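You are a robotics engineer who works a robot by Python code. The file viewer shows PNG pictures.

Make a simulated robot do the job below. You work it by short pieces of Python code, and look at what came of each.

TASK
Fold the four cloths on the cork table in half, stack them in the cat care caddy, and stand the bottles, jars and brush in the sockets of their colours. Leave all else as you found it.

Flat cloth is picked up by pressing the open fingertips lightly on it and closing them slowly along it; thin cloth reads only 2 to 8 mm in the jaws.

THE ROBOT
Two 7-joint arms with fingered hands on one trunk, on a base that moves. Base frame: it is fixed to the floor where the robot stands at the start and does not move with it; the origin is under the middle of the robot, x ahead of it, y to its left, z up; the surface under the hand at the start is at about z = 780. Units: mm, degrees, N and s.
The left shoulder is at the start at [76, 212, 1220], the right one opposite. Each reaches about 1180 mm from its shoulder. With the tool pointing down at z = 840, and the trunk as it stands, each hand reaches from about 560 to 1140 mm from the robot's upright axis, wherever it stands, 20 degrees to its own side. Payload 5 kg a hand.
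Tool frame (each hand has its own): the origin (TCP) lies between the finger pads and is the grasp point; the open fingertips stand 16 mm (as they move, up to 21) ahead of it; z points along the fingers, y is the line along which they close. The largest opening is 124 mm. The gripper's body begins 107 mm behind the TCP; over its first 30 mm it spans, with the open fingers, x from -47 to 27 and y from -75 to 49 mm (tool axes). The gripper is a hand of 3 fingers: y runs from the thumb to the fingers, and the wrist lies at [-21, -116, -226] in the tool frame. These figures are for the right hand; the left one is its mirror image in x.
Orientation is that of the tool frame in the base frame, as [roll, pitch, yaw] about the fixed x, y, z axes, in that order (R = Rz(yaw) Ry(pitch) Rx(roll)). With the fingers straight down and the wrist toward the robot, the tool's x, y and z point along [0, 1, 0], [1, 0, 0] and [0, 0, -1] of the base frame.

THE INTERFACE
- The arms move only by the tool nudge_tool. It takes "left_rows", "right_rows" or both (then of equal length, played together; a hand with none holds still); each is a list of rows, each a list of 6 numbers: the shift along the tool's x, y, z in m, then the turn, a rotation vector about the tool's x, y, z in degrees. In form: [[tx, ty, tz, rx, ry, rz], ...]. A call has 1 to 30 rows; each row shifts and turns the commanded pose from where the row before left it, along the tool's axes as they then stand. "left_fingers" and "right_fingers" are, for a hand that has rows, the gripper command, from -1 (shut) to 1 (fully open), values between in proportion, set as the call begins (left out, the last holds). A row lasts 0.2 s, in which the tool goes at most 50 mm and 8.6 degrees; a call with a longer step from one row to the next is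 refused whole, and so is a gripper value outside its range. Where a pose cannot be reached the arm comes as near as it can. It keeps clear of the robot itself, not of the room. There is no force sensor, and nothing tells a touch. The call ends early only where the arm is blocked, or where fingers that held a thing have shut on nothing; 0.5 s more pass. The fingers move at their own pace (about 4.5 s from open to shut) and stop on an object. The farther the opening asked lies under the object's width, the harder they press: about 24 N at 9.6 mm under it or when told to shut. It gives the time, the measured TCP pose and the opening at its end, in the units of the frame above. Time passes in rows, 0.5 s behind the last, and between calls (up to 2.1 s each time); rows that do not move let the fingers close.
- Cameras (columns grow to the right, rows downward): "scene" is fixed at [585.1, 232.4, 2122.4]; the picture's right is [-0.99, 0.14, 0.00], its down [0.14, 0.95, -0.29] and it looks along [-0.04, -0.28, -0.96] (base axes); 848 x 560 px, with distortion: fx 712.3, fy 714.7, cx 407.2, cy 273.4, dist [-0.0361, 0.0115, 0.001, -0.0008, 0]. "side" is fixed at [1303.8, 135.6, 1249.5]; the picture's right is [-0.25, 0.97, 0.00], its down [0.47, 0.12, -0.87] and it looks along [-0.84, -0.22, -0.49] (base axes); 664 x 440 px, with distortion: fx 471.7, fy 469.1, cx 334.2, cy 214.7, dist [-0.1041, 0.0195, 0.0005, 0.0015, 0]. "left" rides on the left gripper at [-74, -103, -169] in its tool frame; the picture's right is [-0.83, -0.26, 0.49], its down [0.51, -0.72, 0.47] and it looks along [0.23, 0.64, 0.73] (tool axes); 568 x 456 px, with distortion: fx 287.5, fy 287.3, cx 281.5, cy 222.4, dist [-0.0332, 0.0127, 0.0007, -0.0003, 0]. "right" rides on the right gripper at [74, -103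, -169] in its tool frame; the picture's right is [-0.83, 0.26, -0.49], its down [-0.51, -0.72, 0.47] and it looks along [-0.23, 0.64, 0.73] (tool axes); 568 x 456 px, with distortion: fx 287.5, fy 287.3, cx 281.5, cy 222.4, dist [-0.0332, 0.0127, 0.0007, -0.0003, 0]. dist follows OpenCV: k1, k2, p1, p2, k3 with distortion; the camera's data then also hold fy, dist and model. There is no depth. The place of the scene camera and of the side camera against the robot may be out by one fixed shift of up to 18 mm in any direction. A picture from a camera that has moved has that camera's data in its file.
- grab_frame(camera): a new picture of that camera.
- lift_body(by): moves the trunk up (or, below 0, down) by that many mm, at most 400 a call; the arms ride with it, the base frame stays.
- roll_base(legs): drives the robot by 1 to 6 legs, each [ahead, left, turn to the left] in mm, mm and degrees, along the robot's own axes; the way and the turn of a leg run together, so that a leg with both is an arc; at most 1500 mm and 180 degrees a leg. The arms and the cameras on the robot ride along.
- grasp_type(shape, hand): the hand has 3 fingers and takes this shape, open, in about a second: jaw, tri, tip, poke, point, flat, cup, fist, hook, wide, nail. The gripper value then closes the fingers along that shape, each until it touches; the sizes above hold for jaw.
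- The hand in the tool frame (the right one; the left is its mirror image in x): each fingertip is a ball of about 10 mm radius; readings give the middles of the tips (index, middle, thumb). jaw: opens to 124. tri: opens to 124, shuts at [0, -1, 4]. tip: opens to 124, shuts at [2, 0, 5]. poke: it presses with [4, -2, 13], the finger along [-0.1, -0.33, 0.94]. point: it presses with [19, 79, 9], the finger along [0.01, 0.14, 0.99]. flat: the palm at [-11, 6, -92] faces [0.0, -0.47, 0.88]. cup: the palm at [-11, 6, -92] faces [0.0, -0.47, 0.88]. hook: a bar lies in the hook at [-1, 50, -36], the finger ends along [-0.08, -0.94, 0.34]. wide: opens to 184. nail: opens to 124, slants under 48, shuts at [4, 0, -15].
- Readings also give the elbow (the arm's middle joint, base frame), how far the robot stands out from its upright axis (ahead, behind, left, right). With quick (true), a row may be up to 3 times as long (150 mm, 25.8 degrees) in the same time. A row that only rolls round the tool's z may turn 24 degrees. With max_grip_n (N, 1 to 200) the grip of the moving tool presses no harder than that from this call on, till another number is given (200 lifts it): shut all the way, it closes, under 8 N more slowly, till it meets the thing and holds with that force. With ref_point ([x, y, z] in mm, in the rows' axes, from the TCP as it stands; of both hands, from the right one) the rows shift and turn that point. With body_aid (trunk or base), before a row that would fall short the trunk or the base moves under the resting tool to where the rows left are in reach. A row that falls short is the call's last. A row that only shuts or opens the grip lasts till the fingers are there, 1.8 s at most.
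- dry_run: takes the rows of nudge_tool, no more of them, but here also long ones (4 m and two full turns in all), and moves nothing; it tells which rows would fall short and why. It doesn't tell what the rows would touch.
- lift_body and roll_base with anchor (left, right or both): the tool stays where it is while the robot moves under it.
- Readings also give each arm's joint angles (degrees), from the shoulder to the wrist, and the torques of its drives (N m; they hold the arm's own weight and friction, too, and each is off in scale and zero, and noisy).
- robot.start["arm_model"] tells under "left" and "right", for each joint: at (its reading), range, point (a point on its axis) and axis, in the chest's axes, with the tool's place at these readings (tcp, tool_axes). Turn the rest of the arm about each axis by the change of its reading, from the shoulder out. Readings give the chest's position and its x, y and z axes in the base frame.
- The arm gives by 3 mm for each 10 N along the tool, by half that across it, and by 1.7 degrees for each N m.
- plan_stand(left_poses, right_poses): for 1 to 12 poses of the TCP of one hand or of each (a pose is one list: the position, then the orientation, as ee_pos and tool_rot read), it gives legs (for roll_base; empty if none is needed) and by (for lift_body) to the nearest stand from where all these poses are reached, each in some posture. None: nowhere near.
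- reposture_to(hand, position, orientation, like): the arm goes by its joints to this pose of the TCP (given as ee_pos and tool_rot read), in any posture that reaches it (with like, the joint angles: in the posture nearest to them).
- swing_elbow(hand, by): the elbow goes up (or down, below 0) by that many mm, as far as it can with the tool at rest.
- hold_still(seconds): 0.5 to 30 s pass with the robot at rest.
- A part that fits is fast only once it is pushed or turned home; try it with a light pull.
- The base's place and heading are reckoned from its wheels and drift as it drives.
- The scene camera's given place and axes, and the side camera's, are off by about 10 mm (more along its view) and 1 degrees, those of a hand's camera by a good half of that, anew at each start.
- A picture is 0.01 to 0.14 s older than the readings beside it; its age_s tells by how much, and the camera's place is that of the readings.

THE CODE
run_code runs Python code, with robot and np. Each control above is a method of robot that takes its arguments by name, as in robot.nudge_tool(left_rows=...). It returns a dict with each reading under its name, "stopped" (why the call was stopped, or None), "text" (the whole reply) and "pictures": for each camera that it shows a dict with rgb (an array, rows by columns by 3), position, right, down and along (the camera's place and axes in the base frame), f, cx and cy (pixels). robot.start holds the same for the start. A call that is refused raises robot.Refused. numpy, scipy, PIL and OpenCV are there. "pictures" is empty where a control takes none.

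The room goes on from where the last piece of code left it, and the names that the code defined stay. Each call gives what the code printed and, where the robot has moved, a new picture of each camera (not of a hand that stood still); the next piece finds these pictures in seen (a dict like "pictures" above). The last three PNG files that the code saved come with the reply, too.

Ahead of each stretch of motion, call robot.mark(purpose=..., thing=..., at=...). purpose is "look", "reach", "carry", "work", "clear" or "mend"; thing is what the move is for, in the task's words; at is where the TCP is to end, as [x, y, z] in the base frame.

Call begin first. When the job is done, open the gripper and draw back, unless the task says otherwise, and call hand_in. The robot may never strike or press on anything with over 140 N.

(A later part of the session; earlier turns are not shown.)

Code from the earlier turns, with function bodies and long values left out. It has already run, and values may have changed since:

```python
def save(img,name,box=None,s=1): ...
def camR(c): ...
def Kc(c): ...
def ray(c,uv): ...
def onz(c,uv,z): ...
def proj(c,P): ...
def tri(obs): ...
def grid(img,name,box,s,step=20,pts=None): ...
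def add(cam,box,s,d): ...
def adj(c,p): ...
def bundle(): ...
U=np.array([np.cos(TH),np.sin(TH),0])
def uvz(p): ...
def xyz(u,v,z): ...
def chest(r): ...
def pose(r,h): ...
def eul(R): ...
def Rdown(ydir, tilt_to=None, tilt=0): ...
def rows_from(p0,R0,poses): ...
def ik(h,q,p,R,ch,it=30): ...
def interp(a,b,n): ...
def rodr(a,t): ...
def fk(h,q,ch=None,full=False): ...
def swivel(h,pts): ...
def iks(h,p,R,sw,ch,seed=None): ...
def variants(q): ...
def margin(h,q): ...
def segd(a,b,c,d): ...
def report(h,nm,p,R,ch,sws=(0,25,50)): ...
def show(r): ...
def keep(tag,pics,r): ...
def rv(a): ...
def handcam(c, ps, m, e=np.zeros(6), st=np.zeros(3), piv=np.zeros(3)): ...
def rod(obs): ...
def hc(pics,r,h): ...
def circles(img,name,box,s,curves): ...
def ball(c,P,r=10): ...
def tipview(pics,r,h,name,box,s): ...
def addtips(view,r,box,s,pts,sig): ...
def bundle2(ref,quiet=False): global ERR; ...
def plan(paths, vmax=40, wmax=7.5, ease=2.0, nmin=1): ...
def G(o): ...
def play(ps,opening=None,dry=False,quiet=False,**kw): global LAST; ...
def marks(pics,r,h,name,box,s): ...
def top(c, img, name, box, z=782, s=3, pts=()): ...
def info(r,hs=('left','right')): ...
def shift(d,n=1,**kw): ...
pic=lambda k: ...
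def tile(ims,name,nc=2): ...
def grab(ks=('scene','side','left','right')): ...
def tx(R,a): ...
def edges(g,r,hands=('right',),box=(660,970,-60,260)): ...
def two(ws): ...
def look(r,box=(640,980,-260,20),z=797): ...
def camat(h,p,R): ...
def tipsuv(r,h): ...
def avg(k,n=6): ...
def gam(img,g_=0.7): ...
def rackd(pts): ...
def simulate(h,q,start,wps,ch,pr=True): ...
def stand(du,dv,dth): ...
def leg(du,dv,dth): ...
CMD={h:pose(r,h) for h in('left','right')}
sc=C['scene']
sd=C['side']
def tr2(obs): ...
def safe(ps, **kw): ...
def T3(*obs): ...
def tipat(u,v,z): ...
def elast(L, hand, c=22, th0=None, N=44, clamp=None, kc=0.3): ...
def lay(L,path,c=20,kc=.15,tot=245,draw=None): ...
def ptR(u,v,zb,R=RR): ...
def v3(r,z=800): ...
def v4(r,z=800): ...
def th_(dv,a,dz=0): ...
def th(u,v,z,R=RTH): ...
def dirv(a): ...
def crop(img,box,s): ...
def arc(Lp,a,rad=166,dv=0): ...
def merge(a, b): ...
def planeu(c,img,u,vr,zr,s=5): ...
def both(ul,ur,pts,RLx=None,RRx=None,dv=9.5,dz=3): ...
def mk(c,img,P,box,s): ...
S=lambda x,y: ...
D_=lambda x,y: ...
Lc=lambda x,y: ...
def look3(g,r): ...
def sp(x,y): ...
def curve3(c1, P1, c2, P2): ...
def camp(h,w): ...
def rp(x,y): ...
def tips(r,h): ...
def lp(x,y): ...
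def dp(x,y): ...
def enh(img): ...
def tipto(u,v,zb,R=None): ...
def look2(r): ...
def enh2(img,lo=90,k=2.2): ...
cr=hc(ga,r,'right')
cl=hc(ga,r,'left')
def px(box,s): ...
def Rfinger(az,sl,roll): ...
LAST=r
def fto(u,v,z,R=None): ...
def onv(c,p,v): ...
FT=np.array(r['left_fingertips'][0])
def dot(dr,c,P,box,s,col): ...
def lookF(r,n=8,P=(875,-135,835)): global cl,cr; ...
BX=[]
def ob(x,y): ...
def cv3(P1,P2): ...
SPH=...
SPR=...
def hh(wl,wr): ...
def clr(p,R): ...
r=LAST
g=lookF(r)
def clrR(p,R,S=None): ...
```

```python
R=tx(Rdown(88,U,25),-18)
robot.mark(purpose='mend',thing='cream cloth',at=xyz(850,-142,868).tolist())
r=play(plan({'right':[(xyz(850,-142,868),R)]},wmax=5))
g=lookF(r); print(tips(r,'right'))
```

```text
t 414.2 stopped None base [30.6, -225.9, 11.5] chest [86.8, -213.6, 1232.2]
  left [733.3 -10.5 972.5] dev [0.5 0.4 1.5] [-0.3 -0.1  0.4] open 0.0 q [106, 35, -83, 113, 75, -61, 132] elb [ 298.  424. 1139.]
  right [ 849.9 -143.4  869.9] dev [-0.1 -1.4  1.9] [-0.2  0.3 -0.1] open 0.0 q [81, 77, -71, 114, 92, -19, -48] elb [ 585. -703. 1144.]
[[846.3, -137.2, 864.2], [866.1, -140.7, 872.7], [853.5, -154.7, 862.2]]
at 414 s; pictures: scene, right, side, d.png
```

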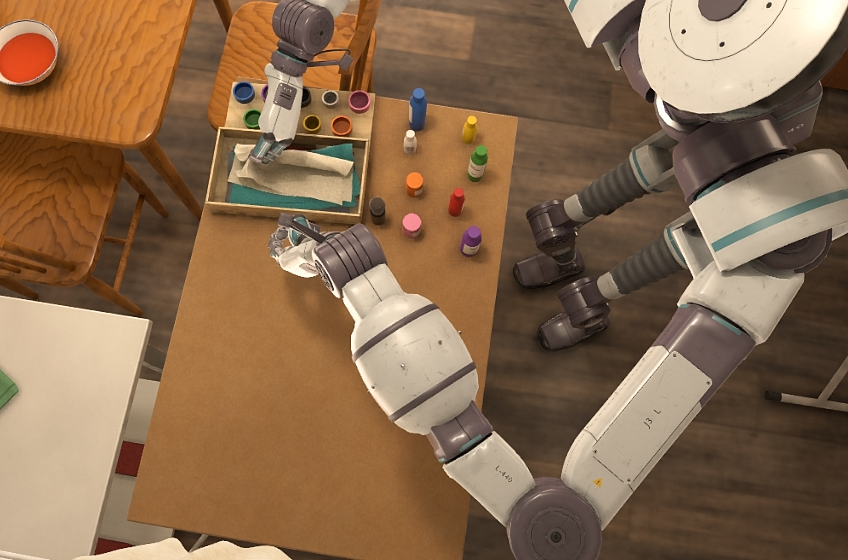

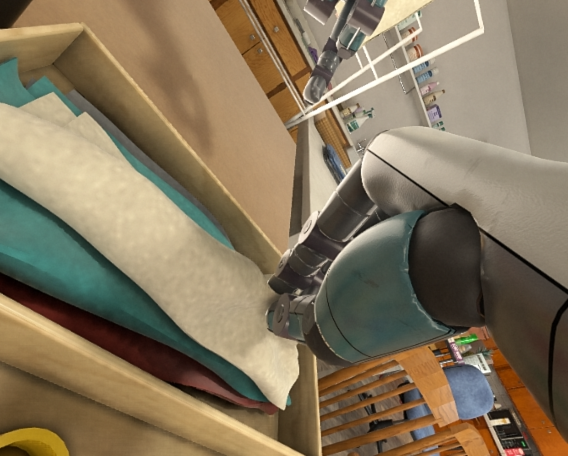

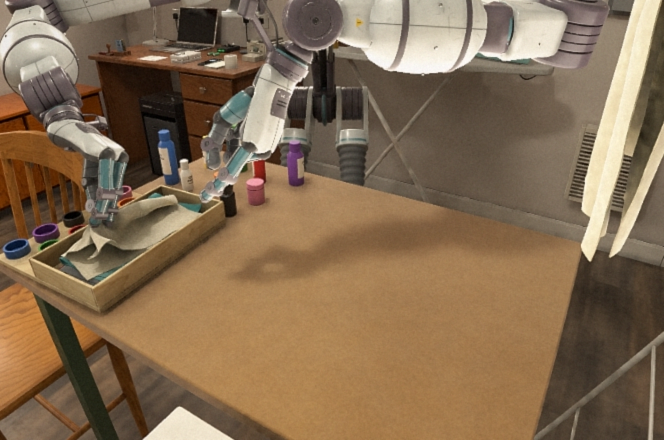

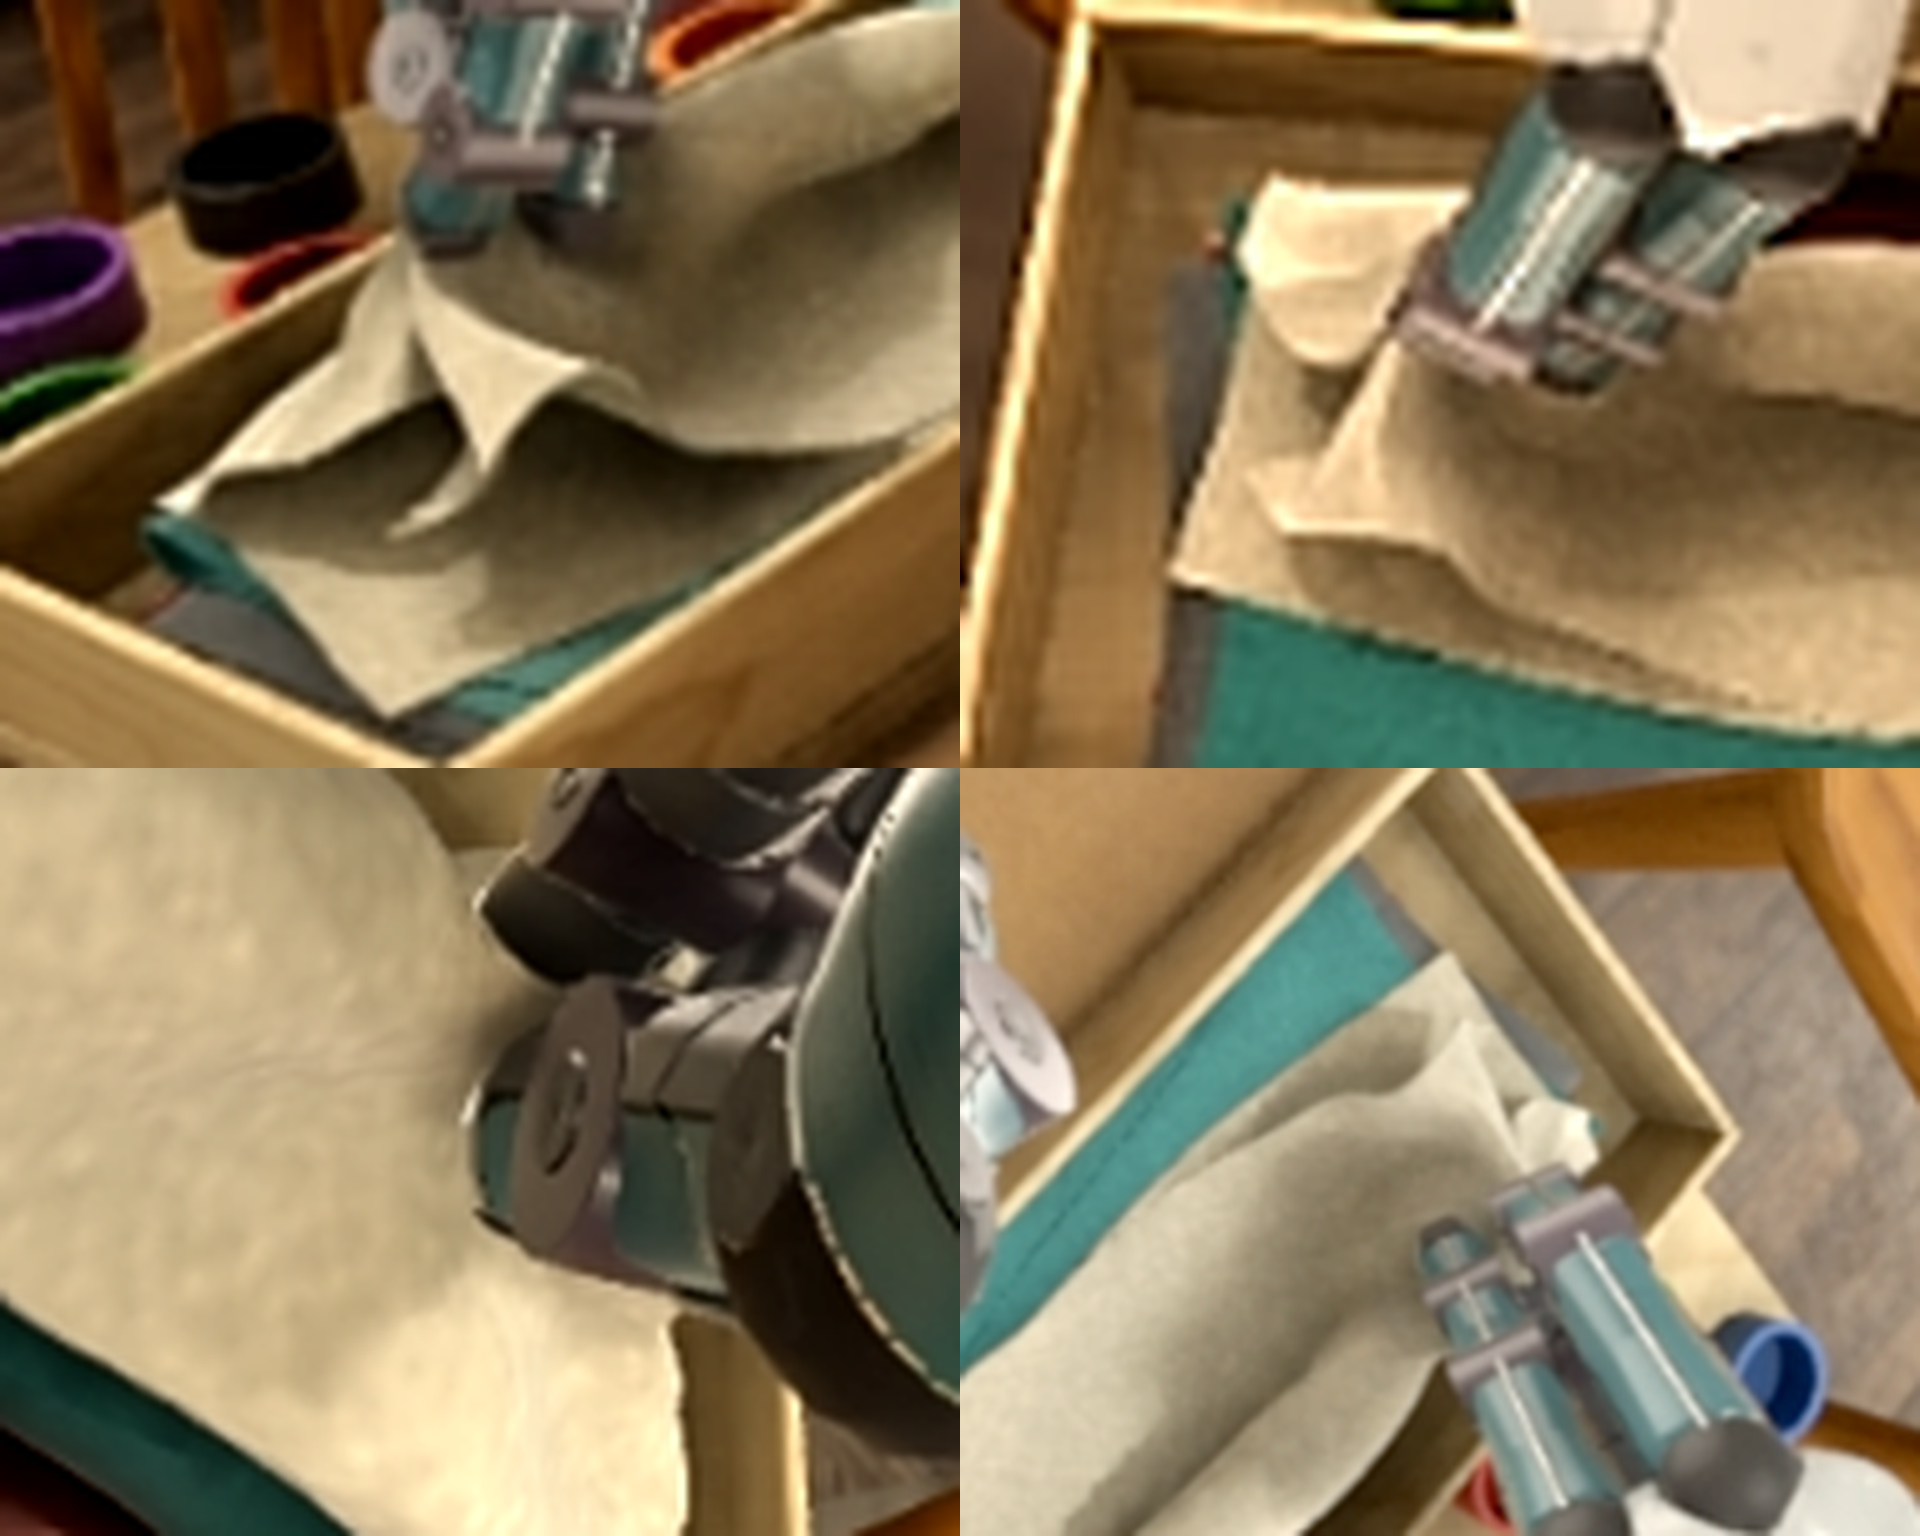

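```python
def lookW(g,name='e1.png',P=(790,-135,825)):
    global BX
    P=xyz(*P); ims=[]; BX.clear()
    for c,im,hw in((sd,g['side']['rgb'],90),(sc,g['scene']['rgb'],90),(cr,g['right']['rgb'],230),(cl,gam(g['left']['rgb']),130)):
        x,y=proj(c,P[None])[0]; 
        if c is cr: x=max(x,hw); y=min(max(y,hw*.8),456-hw*.8)
        bx=(int(x-hw),int(y-hw*.8),int(x-hw)+2*hw,int(y-hw*.8)+int(1.6*hw)); k=len(BX); BX.append((c,bx,480/hw,(960*(k%2),768*(k//2))))
        ims.append(crop(enh2(im,25,1.3),bx,480/hw).resize((960,768)))
    tile(ims,name)
lookW(g)
```

```text
at 414 s; pictures: e1.png
```

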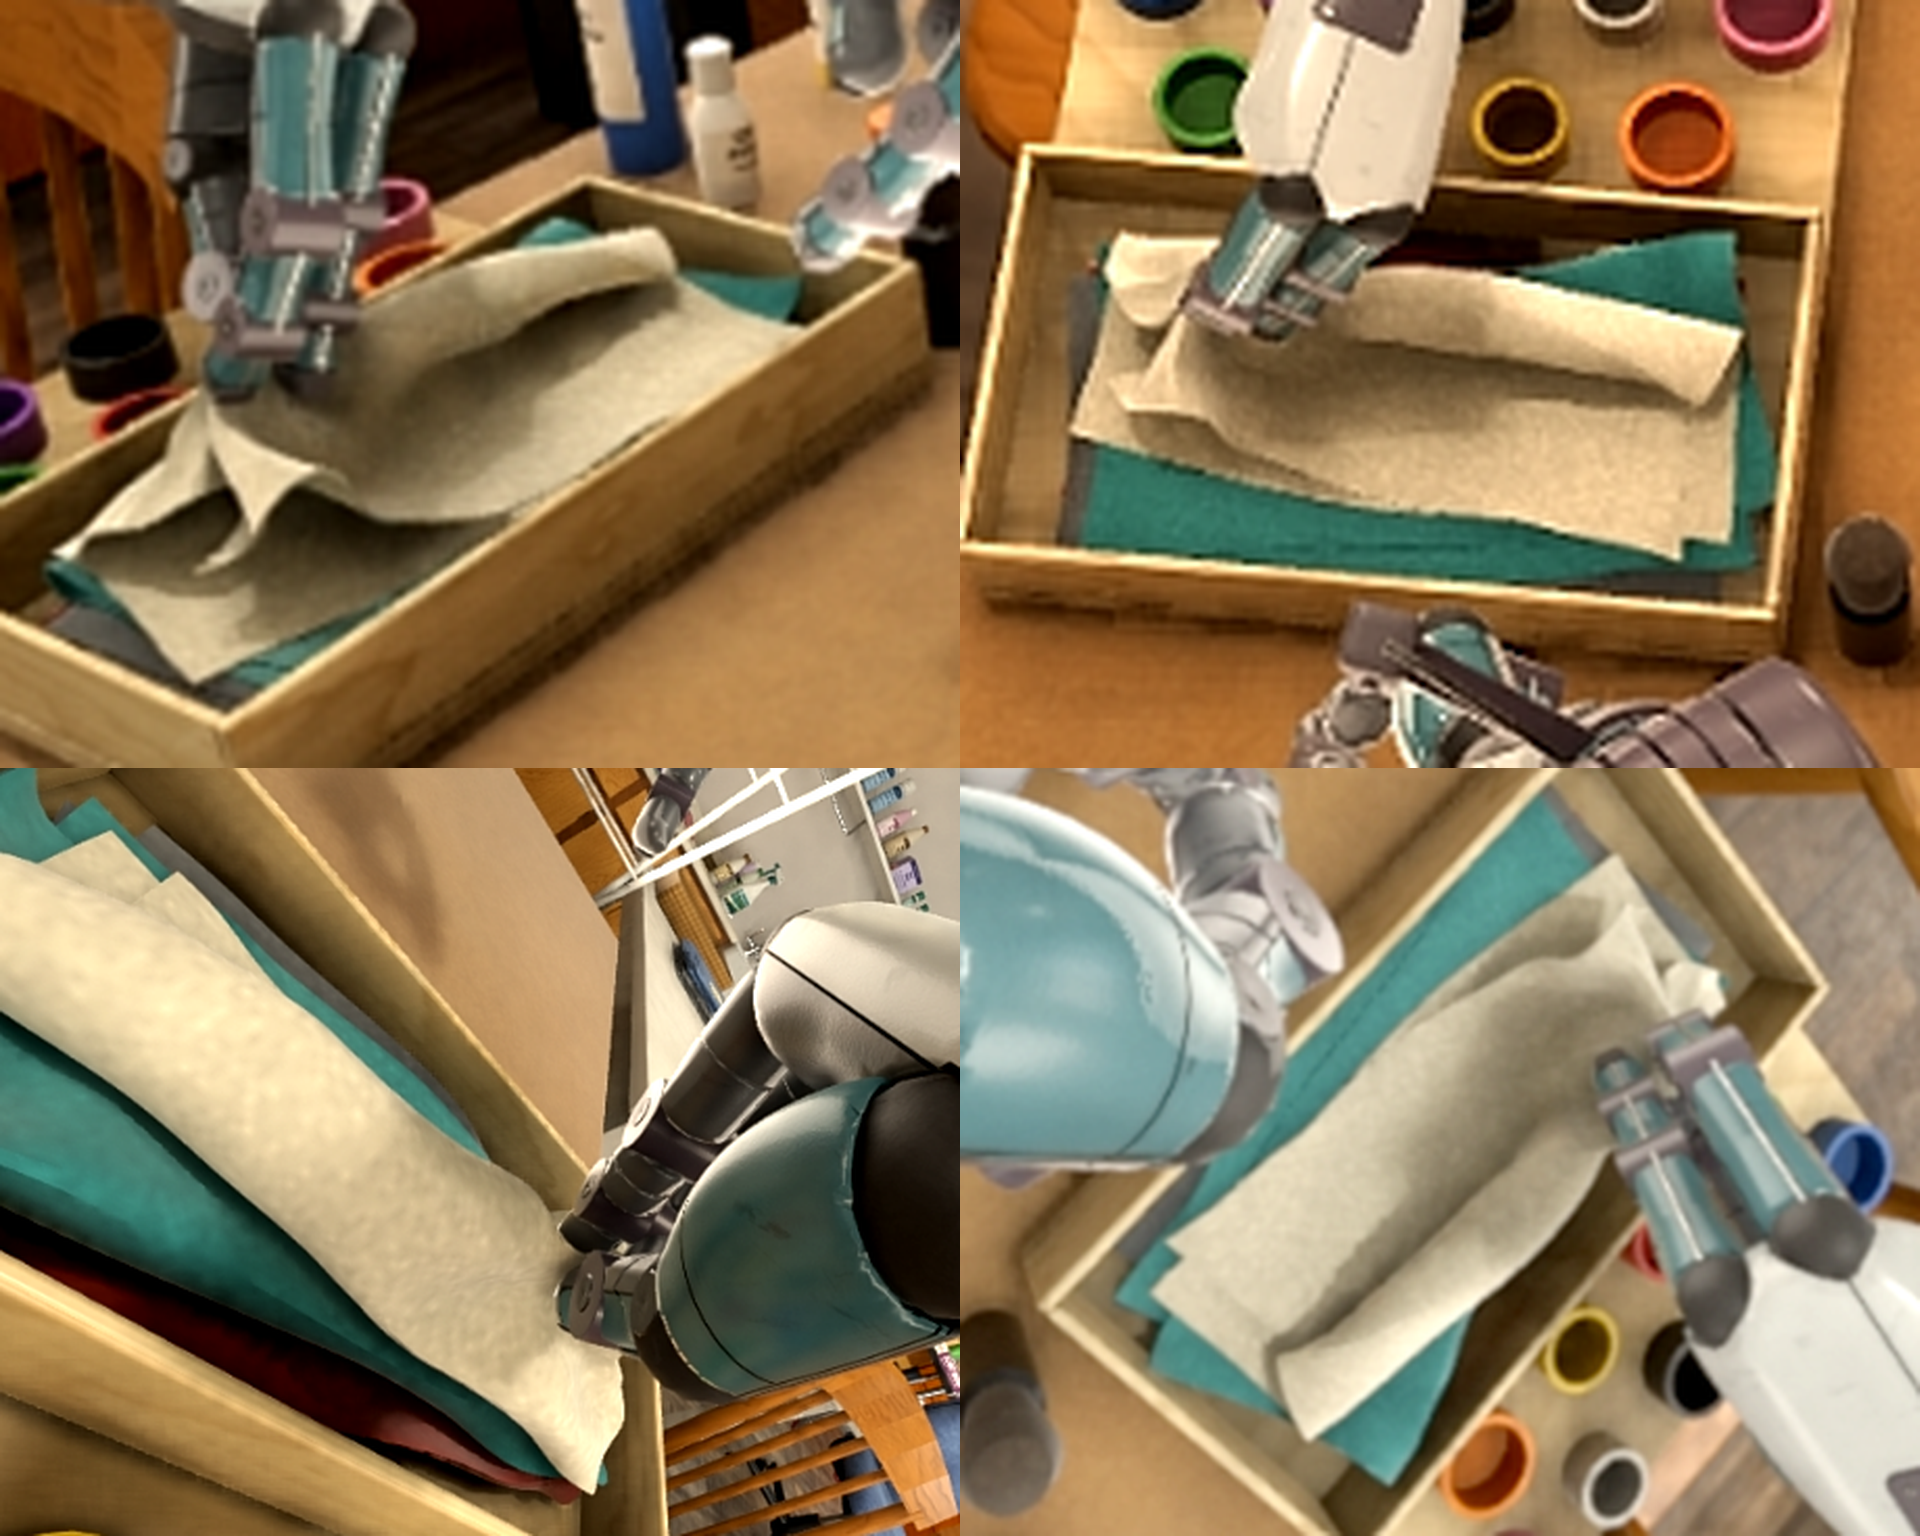

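```python
print('wave tip near',T3(ob(674,266),ob(1697,402),ob(1278,1357)))
print('wave back near',T3(ob(660,232),ob(1742,330),ob(1310,1438)))
print('corner far top',T3(ob(197,572),ob(1112,380),ob(1628,905)))
print('corner far bot',T3(ob(196,680),ob(1073,431),ob(1614,857)))
print('crease far',T3(ob(55,553),ob(1122,235),ob(1722,1000)),T3(ob(55,553),ob(1122,235),ob(594,1490)))
print('near top',T3(ob(1680,558),ob(1168,1243),ob(180,873)))
print('near bot',T3(ob(1732,541),ob(1154,1295),ob(111,830)))
print('teal crease near',T3(ob(1733,234),ob(1393,1482)))
print('wave lip');cv3([(1650,388),(1580,370),(1500,360),(1420,345)],[(1278,1357),(1340,1312),(1400,1262),(1460,1205),(1520,1150),(1570,1110)])
print('wave lip side');cv3([(1650,388),(1580,370),(1500,360),(1420,345)],[(674,266),(620,280),(560,300),(500,335),(440,360),(400,380)])
```

```text
wave tip near (array([ 698.5, -143.8,  827.5]), [0.1, 0.3, 0.4])
wave back near (array([ 686.3, -171.4,  830.1]), [5.1, 1.8, 3.4])
corner far top (array([ 908.6, -116.2,  828. ]), [2.2, 0.6, 2.7])
corner far bot (array([ 925.7, -104.9,  805.3]), [0.1, 1.3, 1.3])
crease far (array([ 921.7, -177.5,  821.5]), [0.4, 1.1, 0.9]) (array([ 921.7, -175.9,  822.6]), [1.1, 1.1, 0.7])
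near top (array([696.3, -91.7, 808.4]), [1.3, 1.3, 0.4])
near bot (array([ 680.1, -101.7,  808.6]), [2.3, 2.1, 0.6])
teal crease near (array([ 698.1, -210.2,  832.5]), [1.3, 1.3])
wave lip
(array([ 715.2, -143.8,  832.8]), [0.1, 0.1])
(array([ 740.9, -145. ,  836.4]), [0.1, 0.1])
(array([ 767.6, -138.9,  848.2]), [0.2, 0.2])
(array([ 796.6, -139. ,  850.2]), [0.1, 0.1])
wave lip side
(array([ 715.5, -144.6,  831. ]), [0.1, 0.1])
(array([ 741.2, -145.7,  834.9]), [0.0, 0.0])
(array([ 770.3, -144.3,  835.8]), [0.1, 0.1])
(array([ 799.6, -144.4,  837.8]), [0.0, 0.0])
at 414 s; pictures: none, as the robot has not moved
```

```python
print(SPH,FT)
def clrItems(p,R,S):
    its=[(624,-84.3,863,16),(581,-300,905,20),(563,-156,830,20),(555,-71,829,21),(586.6,-242,851,15)]
    m=1e9
    for c,rr in S:
        q=uvz(p+R@np.array(c))
        for u,v,z,rad in its: m=min(m,np.hypot(max(np.hypot(q[0]-u,q[1]-v)-rad,0),max(q[2]-z,0))-rr)
    return m
for Rr in ((-70,36,35),(-80,36,20),(-85,33,0),(-85,36,20)):
    Rq=Rfinger(*Rr)
    print(Rr)
    for P in((730,-112,826),(728,-140,822),(726,-165,834),(724,-190,845)):
        w=fto(*P,Rq); print('  ',P,'clr',round(clr(*w),1),'items',round(clrItems(*w,SPH)),'hh',round(hh(w,CMD['right'])),round(hh(w,(xyz(850,-165,825),CMD['right'][1]))),'low',[uvz(w[0]+Rq@np.array(t)).round(0) for t in LAST['left_fingertips'][1:]])
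    print(play(plan({'left':[fto(730,-112,826,Rq),fto(724,-190,845,Rq)]}),dry=True))
    simulate('left',np.array(LAST['left_joint angles']),CMD['left'],[('a',fto(730,-112,826,Rq)),('b',fto(724,-190,845,Rq))],chest(LAST))
top(sc,enh2(g['scene']['rgb'],25,1.3),'e2.png',(640,970,-240,-40),z=812,s=4)
```

```text
[(array([-18.6,  77.1,   0.7]), 10), (array([-18.4,  74. , -21.1]), 12.5), (array([-18.2,  72.2, -34. ]), 12.5), (array([-18.1,  70.1, -48.8]), 12.5), (array([-17.9,  68. , -63.7]), 12.5), (array([-17.8,  65.9, -78.5]), 12.5), (array([ -17.5,   62.4, -103.3]), 12.5), (array([ 15.,  45., -45.]), 14), (array([ 15.,  15., -40.]), 13), (array([  15.,   45., -100.]), 15), (array([-23.,  37., -33.]), 11), (array([-25.,  10., -30.]), 13), (array([-20., -25., -45.]), 16), (array([-15., -45., -75.]), 22), (array([  30.,   30., -125.]), 20), (array([ -15.,   30., -125.]), 20), (array([  25.,  -55., -130.]), 25), (array([ -74., -103., -169.]), 25), (array([  21., -116., -226.]), 60)] [-18.6  77.1   0.7]
(-70, 36, 35)
   (730, -112, 826) clr 12.8 items 23 hh 87 75 low [array([652., -99., 906.]), array([ 711., -106.,  872.])]
   (728, -140, 822) clr 26.3 items 14 hh 88 69 low [array([ 650., -127.,  902.]), array([ 709., -134.,  868.])]
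   (726, -165, 834) clr 40.3 items 21 hh 78 63 low [array([ 648., -152.,  914.]), array([ 707., -159.,  880.])]
   (724, -190, 845) clr 51.3 items 35 hh 55 63 low [array([ 646., -177.,  925.]), array([ 705., -184.,  891.])]
dry 9 every row is in reach
True
left a [ 96.  25. -89. 118.  54. -63. 150.] err 0.0 elbow [ 348.  361. 1054.] rack 179
left b [ 95.  16. -88. 118.  50. -69. 157.] err 0.0 elbow [ 395.  306. 1039.] rack 248
(-80, 36, 20)
   (730, -112, 826) clr 12.3 items 32 hh 66 64 low [array([670., -93., 920.]), array([ 722., -103.,  875.])]
   (728, -140, 822) clr 25.1 items 32 hh 62 55 low [array([ 668., -121.,  916.]), array([ 720., -131.,  871.])]
   (726, -165, 834) clr 40.3 items 36 hh 61 48 low [array([ 666., -146.,  928.]), array([ 718., -156.,  883.])]
   (724, -190, 845) clr 51.3 items 48 hh 52 49 low [array([ 664., -171.,  939.]), array([ 716., -181.,  894.])]
dry 9 every row is in reach
True
left a [100.  23. -88. 111.  73. -64. 144.] err 0.0 elbow [ 368.  356. 1082.] rack 179
left b [101.  15. -88. 112.  69. -67. 152.] err 0.0 elbow [ 413.  308. 1079.] rack 240
(-85, 33, 0)
   (730, -112, 826) clr 9.6 items 42 hh 41 45 low [array([697., -89., 931.]), array([735., -99., 874.])]
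   (728, -140, 822) clr 21.6 items 44 hh 28 28 low [array([ 695., -117.,  927.]), array([ 733., -127.,  870.])]
   (726, -165, 834) clr 40.3 items 48 hh 22 22 low [array([ 693., -142.,  939.]), array([ 731., -152.,  882.])]
   (724, -190, 845) clr 51.3 items 59 hh 28 28 low [array([ 691., -167.,  950.]), array([ 729., -177.,  893.])]
dry 9 every row is in reach
True
left a [101.  20. -85. 102.  90. -69. 145.] err 0.0 elbow [ 389.  339. 1089.] rack 179
left b [102.  13. -86. 103.  87. -68. 153.] err 0.0 elbow [ 428.  296. 1094.] rack 254
(-85, 36, 20)
   (730, -112, 826) clr 12.2 items 34 hh 68 66 low [array([672., -88., 920.]), array([ 723., -102.,  875.])]
   (728, -140, 822) clr 24.9 items 38 hh 62 56 low [array([ 670., -116.,  916.]), array([ 721., -130.,  871.])]
   (726, -165, 834) clr 40.3 items 40 hh 60 48 low [array([ 668., -141.,  928.]), array([ 719., -155.,  883.])]
   (724, -190, 845) clr 51.3 items 50 hh 55 49 low [array([ 666., -166.,  939.]), array([ 717., -180.,  894.])]
dry 9 every row is in reach
True
left a [101.  23. -88. 110.  77. -63. 136.] err 0.0 elbow [ 368.  358. 1087.] rack 179
left b [102.  16. -88. 110.  73. -65. 145.] err 0.0 elbow [ 412.  312. 1087.] rack 236
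at 414 s; pictures: scene, side, e2.png
```

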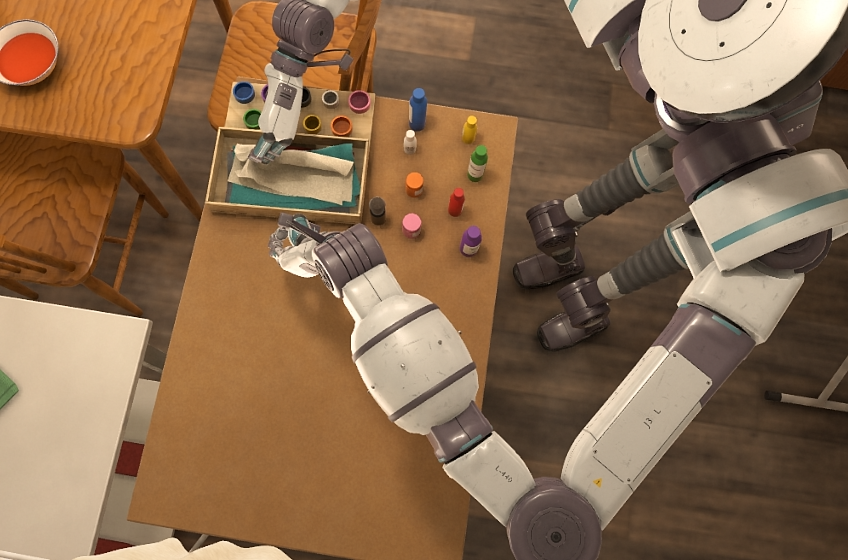

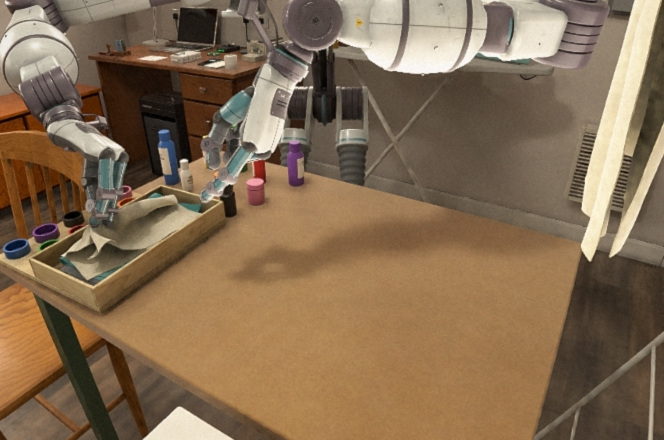

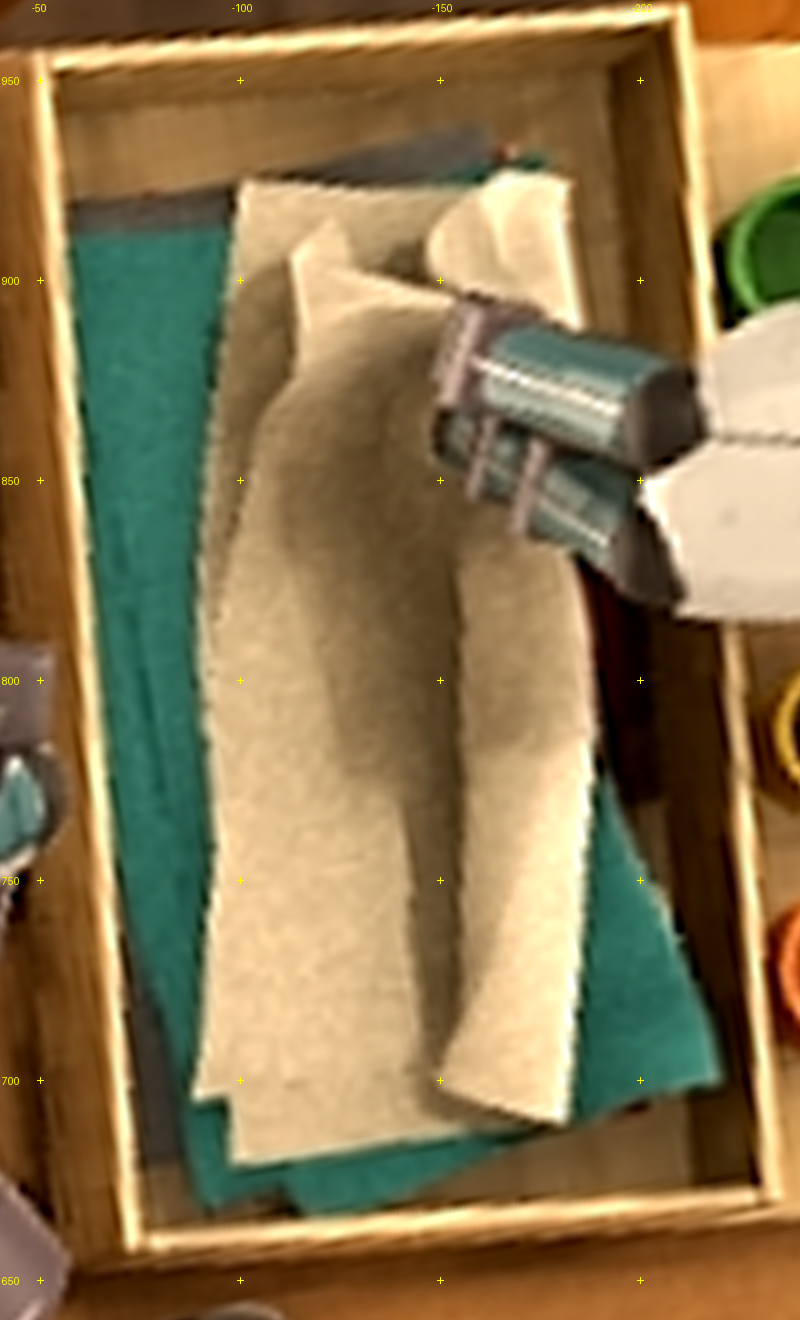

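```python
RQ=Rfinger(-80,36,20)
ws=[fto(738,-60,872,RQ),fto(724,-124,826,RQ)]
ps=plan({'left':ws},vmax=32)
print(min(clr(*w) for w in ps['left']),min(clrItems(*w,SPH) for w in ps['left']))
robot.mark(purpose='mend',thing='cream cloth',at=ws[-1][0].tolist())
r=play(ps)
g=lookF(r,P=(725,-145,825)); print(tips(r,'left'))
```

```text
18.726148642192904 27.918215008267758
t 416.4 stopped None base [30.6, -225.9, 11.5] chest [87.1, -213.3, 1231.2]
  left [ 687.2 -160.4  885.2] dev [0.1 0.7 2.2] [-0.1  0.   0.2] open 0.0 q [102, 22, -89, 112, 72, -63, 146] elb [ 375.  353. 1090.]
  right [ 850.1 -143.2  870.1] dev [ 0.1 -1.2  2.1] [-0.2  0.3 -0.1] open 0.0 q [83, 77, -73, 114, 92, -18, -48] elb [ 586. -702. 1147.]
[[725.3, -124.3, 825.7], [664.6, -104.4, 922.1], [715.8, -114.3, 877.0]]
at 416 s; pictures: scene, left, side, d.png
```

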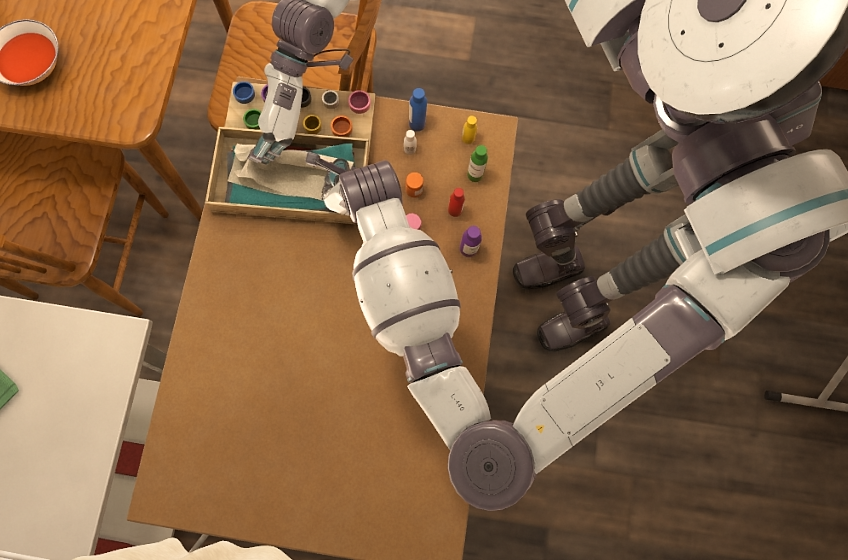

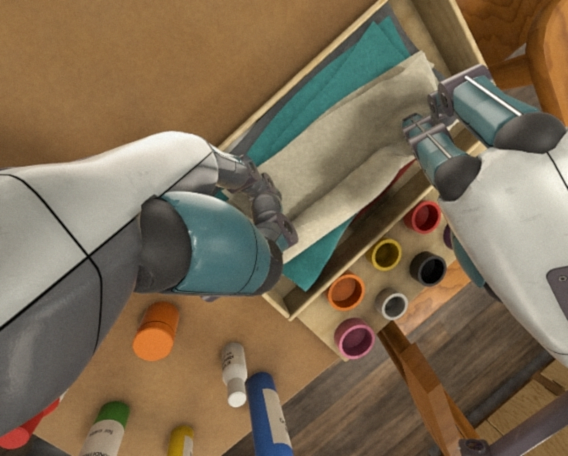

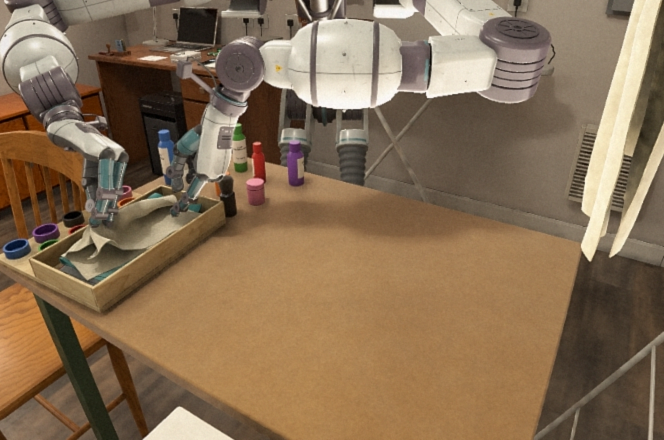

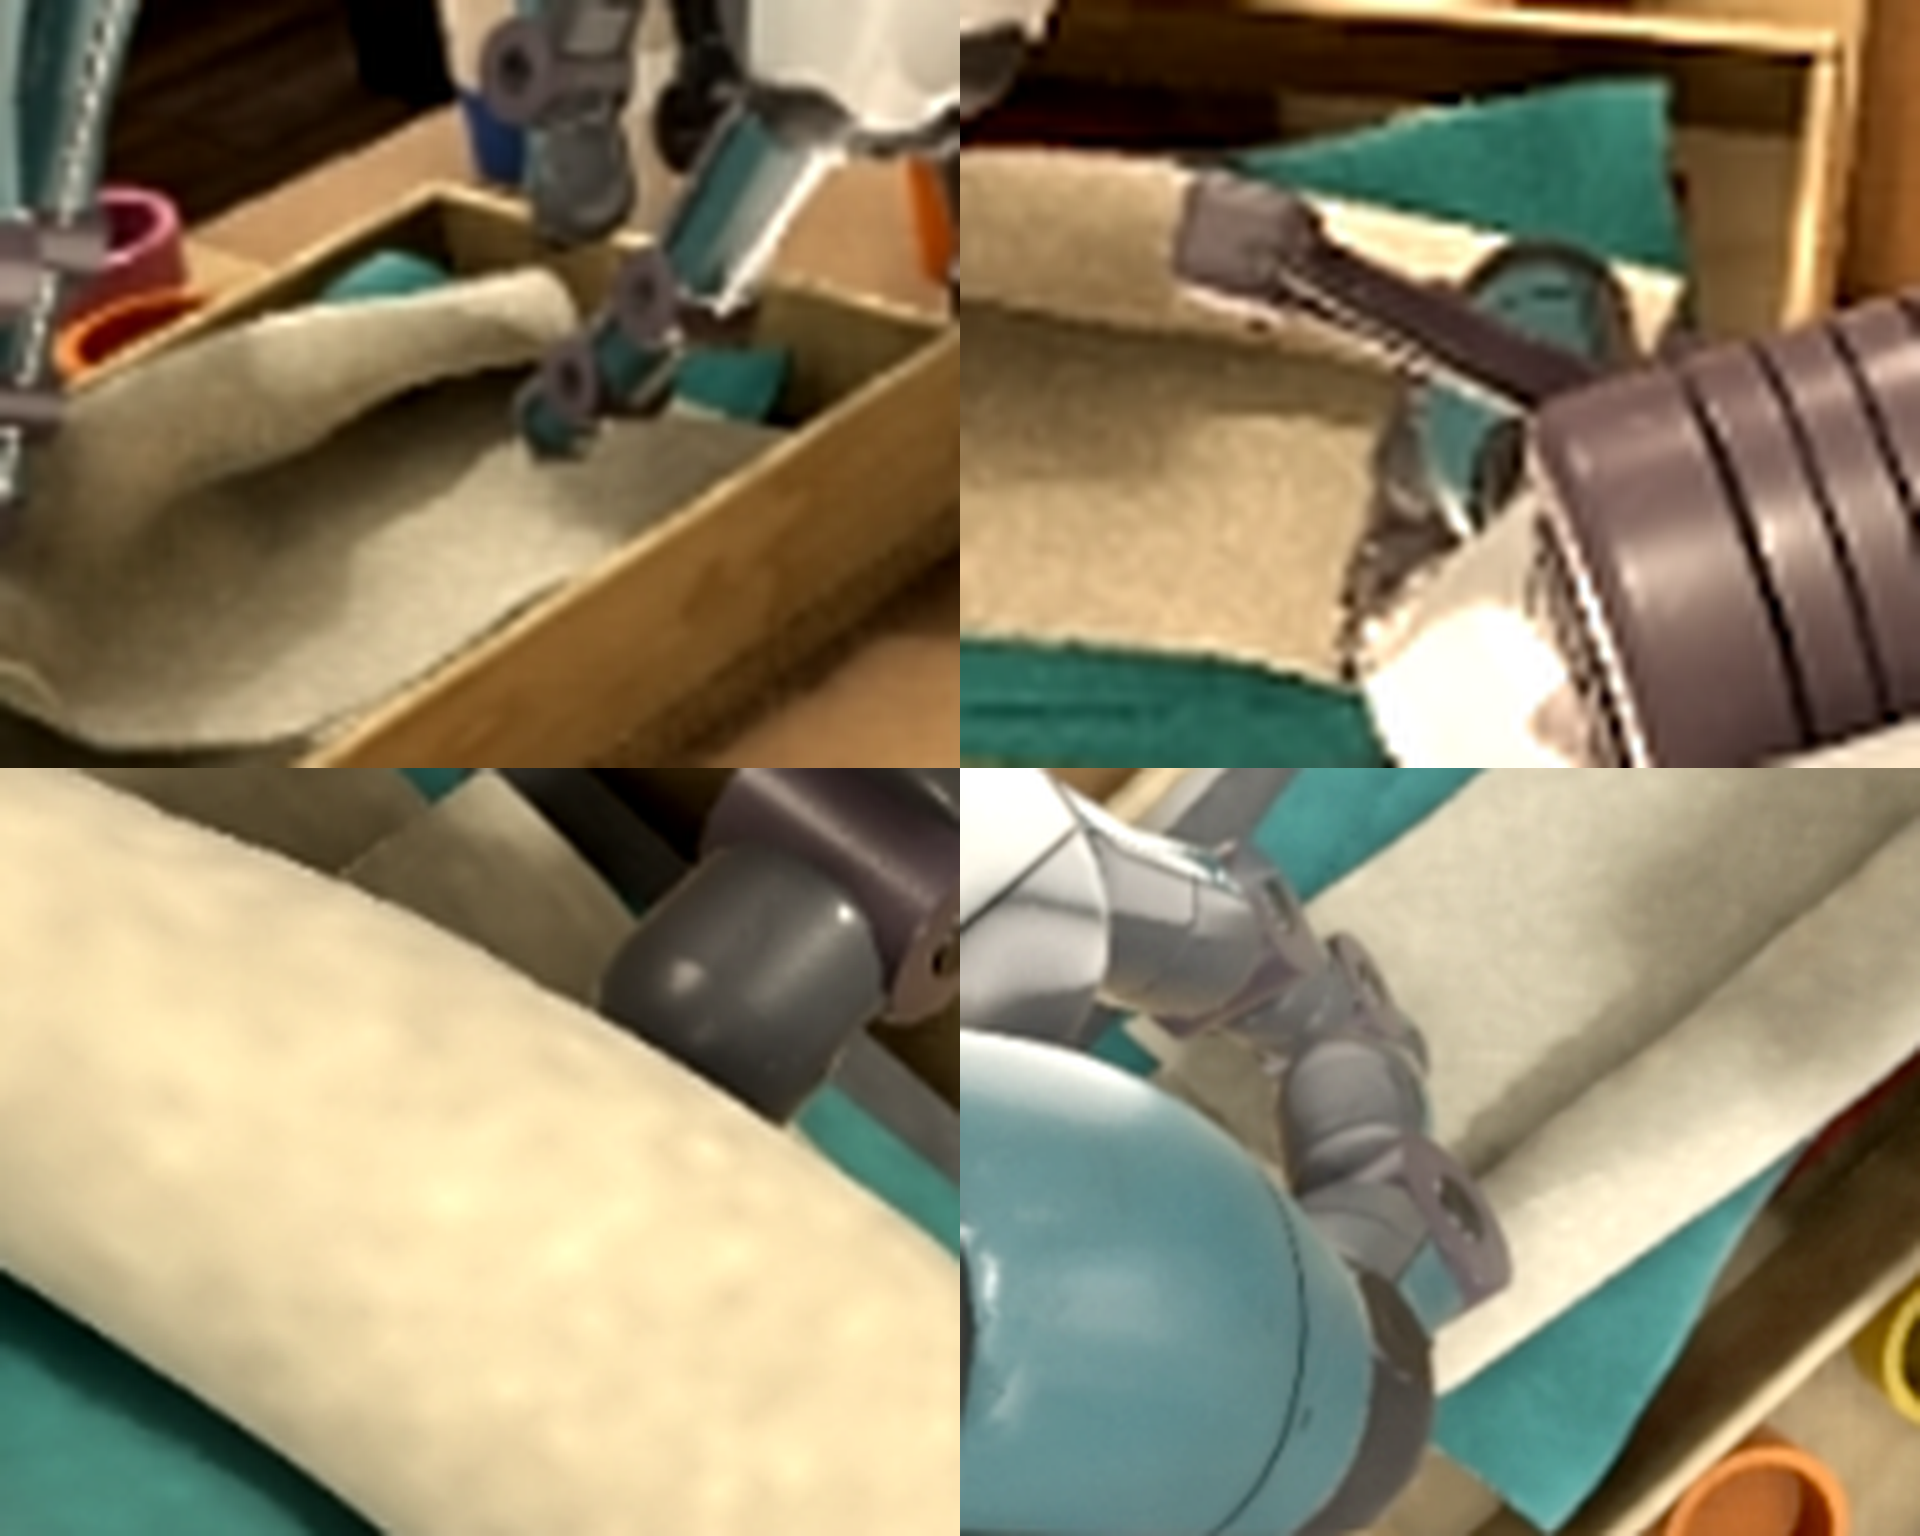

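```python
ws=[fto(723,-143,824,RQ),fto(722,-157,835,RQ),fto(721,-174,846,RQ),fto(720,-192,848,RQ)]
ps=plan({'left':ws},vmax=11)
robot.mark(purpose='mend',thing='cream cloth',at=ws[-1][0].tolist())
r=play(ps)
g=lookF(r,P=(725,-165,825)); lookW(g); print(tips(r,'left'))
```

```text
t 418.5 stopped None base [30.6, -225.9, 11.5] chest [87.1, -213.5, 1231.4]
  left [ 683.5 -228.6  906.6] dev [0.3 0.5 1.6] [-0.1  0.   0.2] open 0.0 q [103, 15, -89, 112, 70, -65, 153] elb [ 417.  311. 1093.]
  right [ 850.  -143.3  870.1] dev [ 0.  -1.3  2.1] [-0.2  0.3 -0.1] open 0.0 q [83, 77, -73, 114, 92, -18, -48] elb [ 586. -702. 1147.]
[[721.5, -192.5, 847.1], [660.8, -172.6, 943.5], [712.0, -182.5, 898.4]]
at 419 s; pictures: scene, left, side, d.png, e1.png
```

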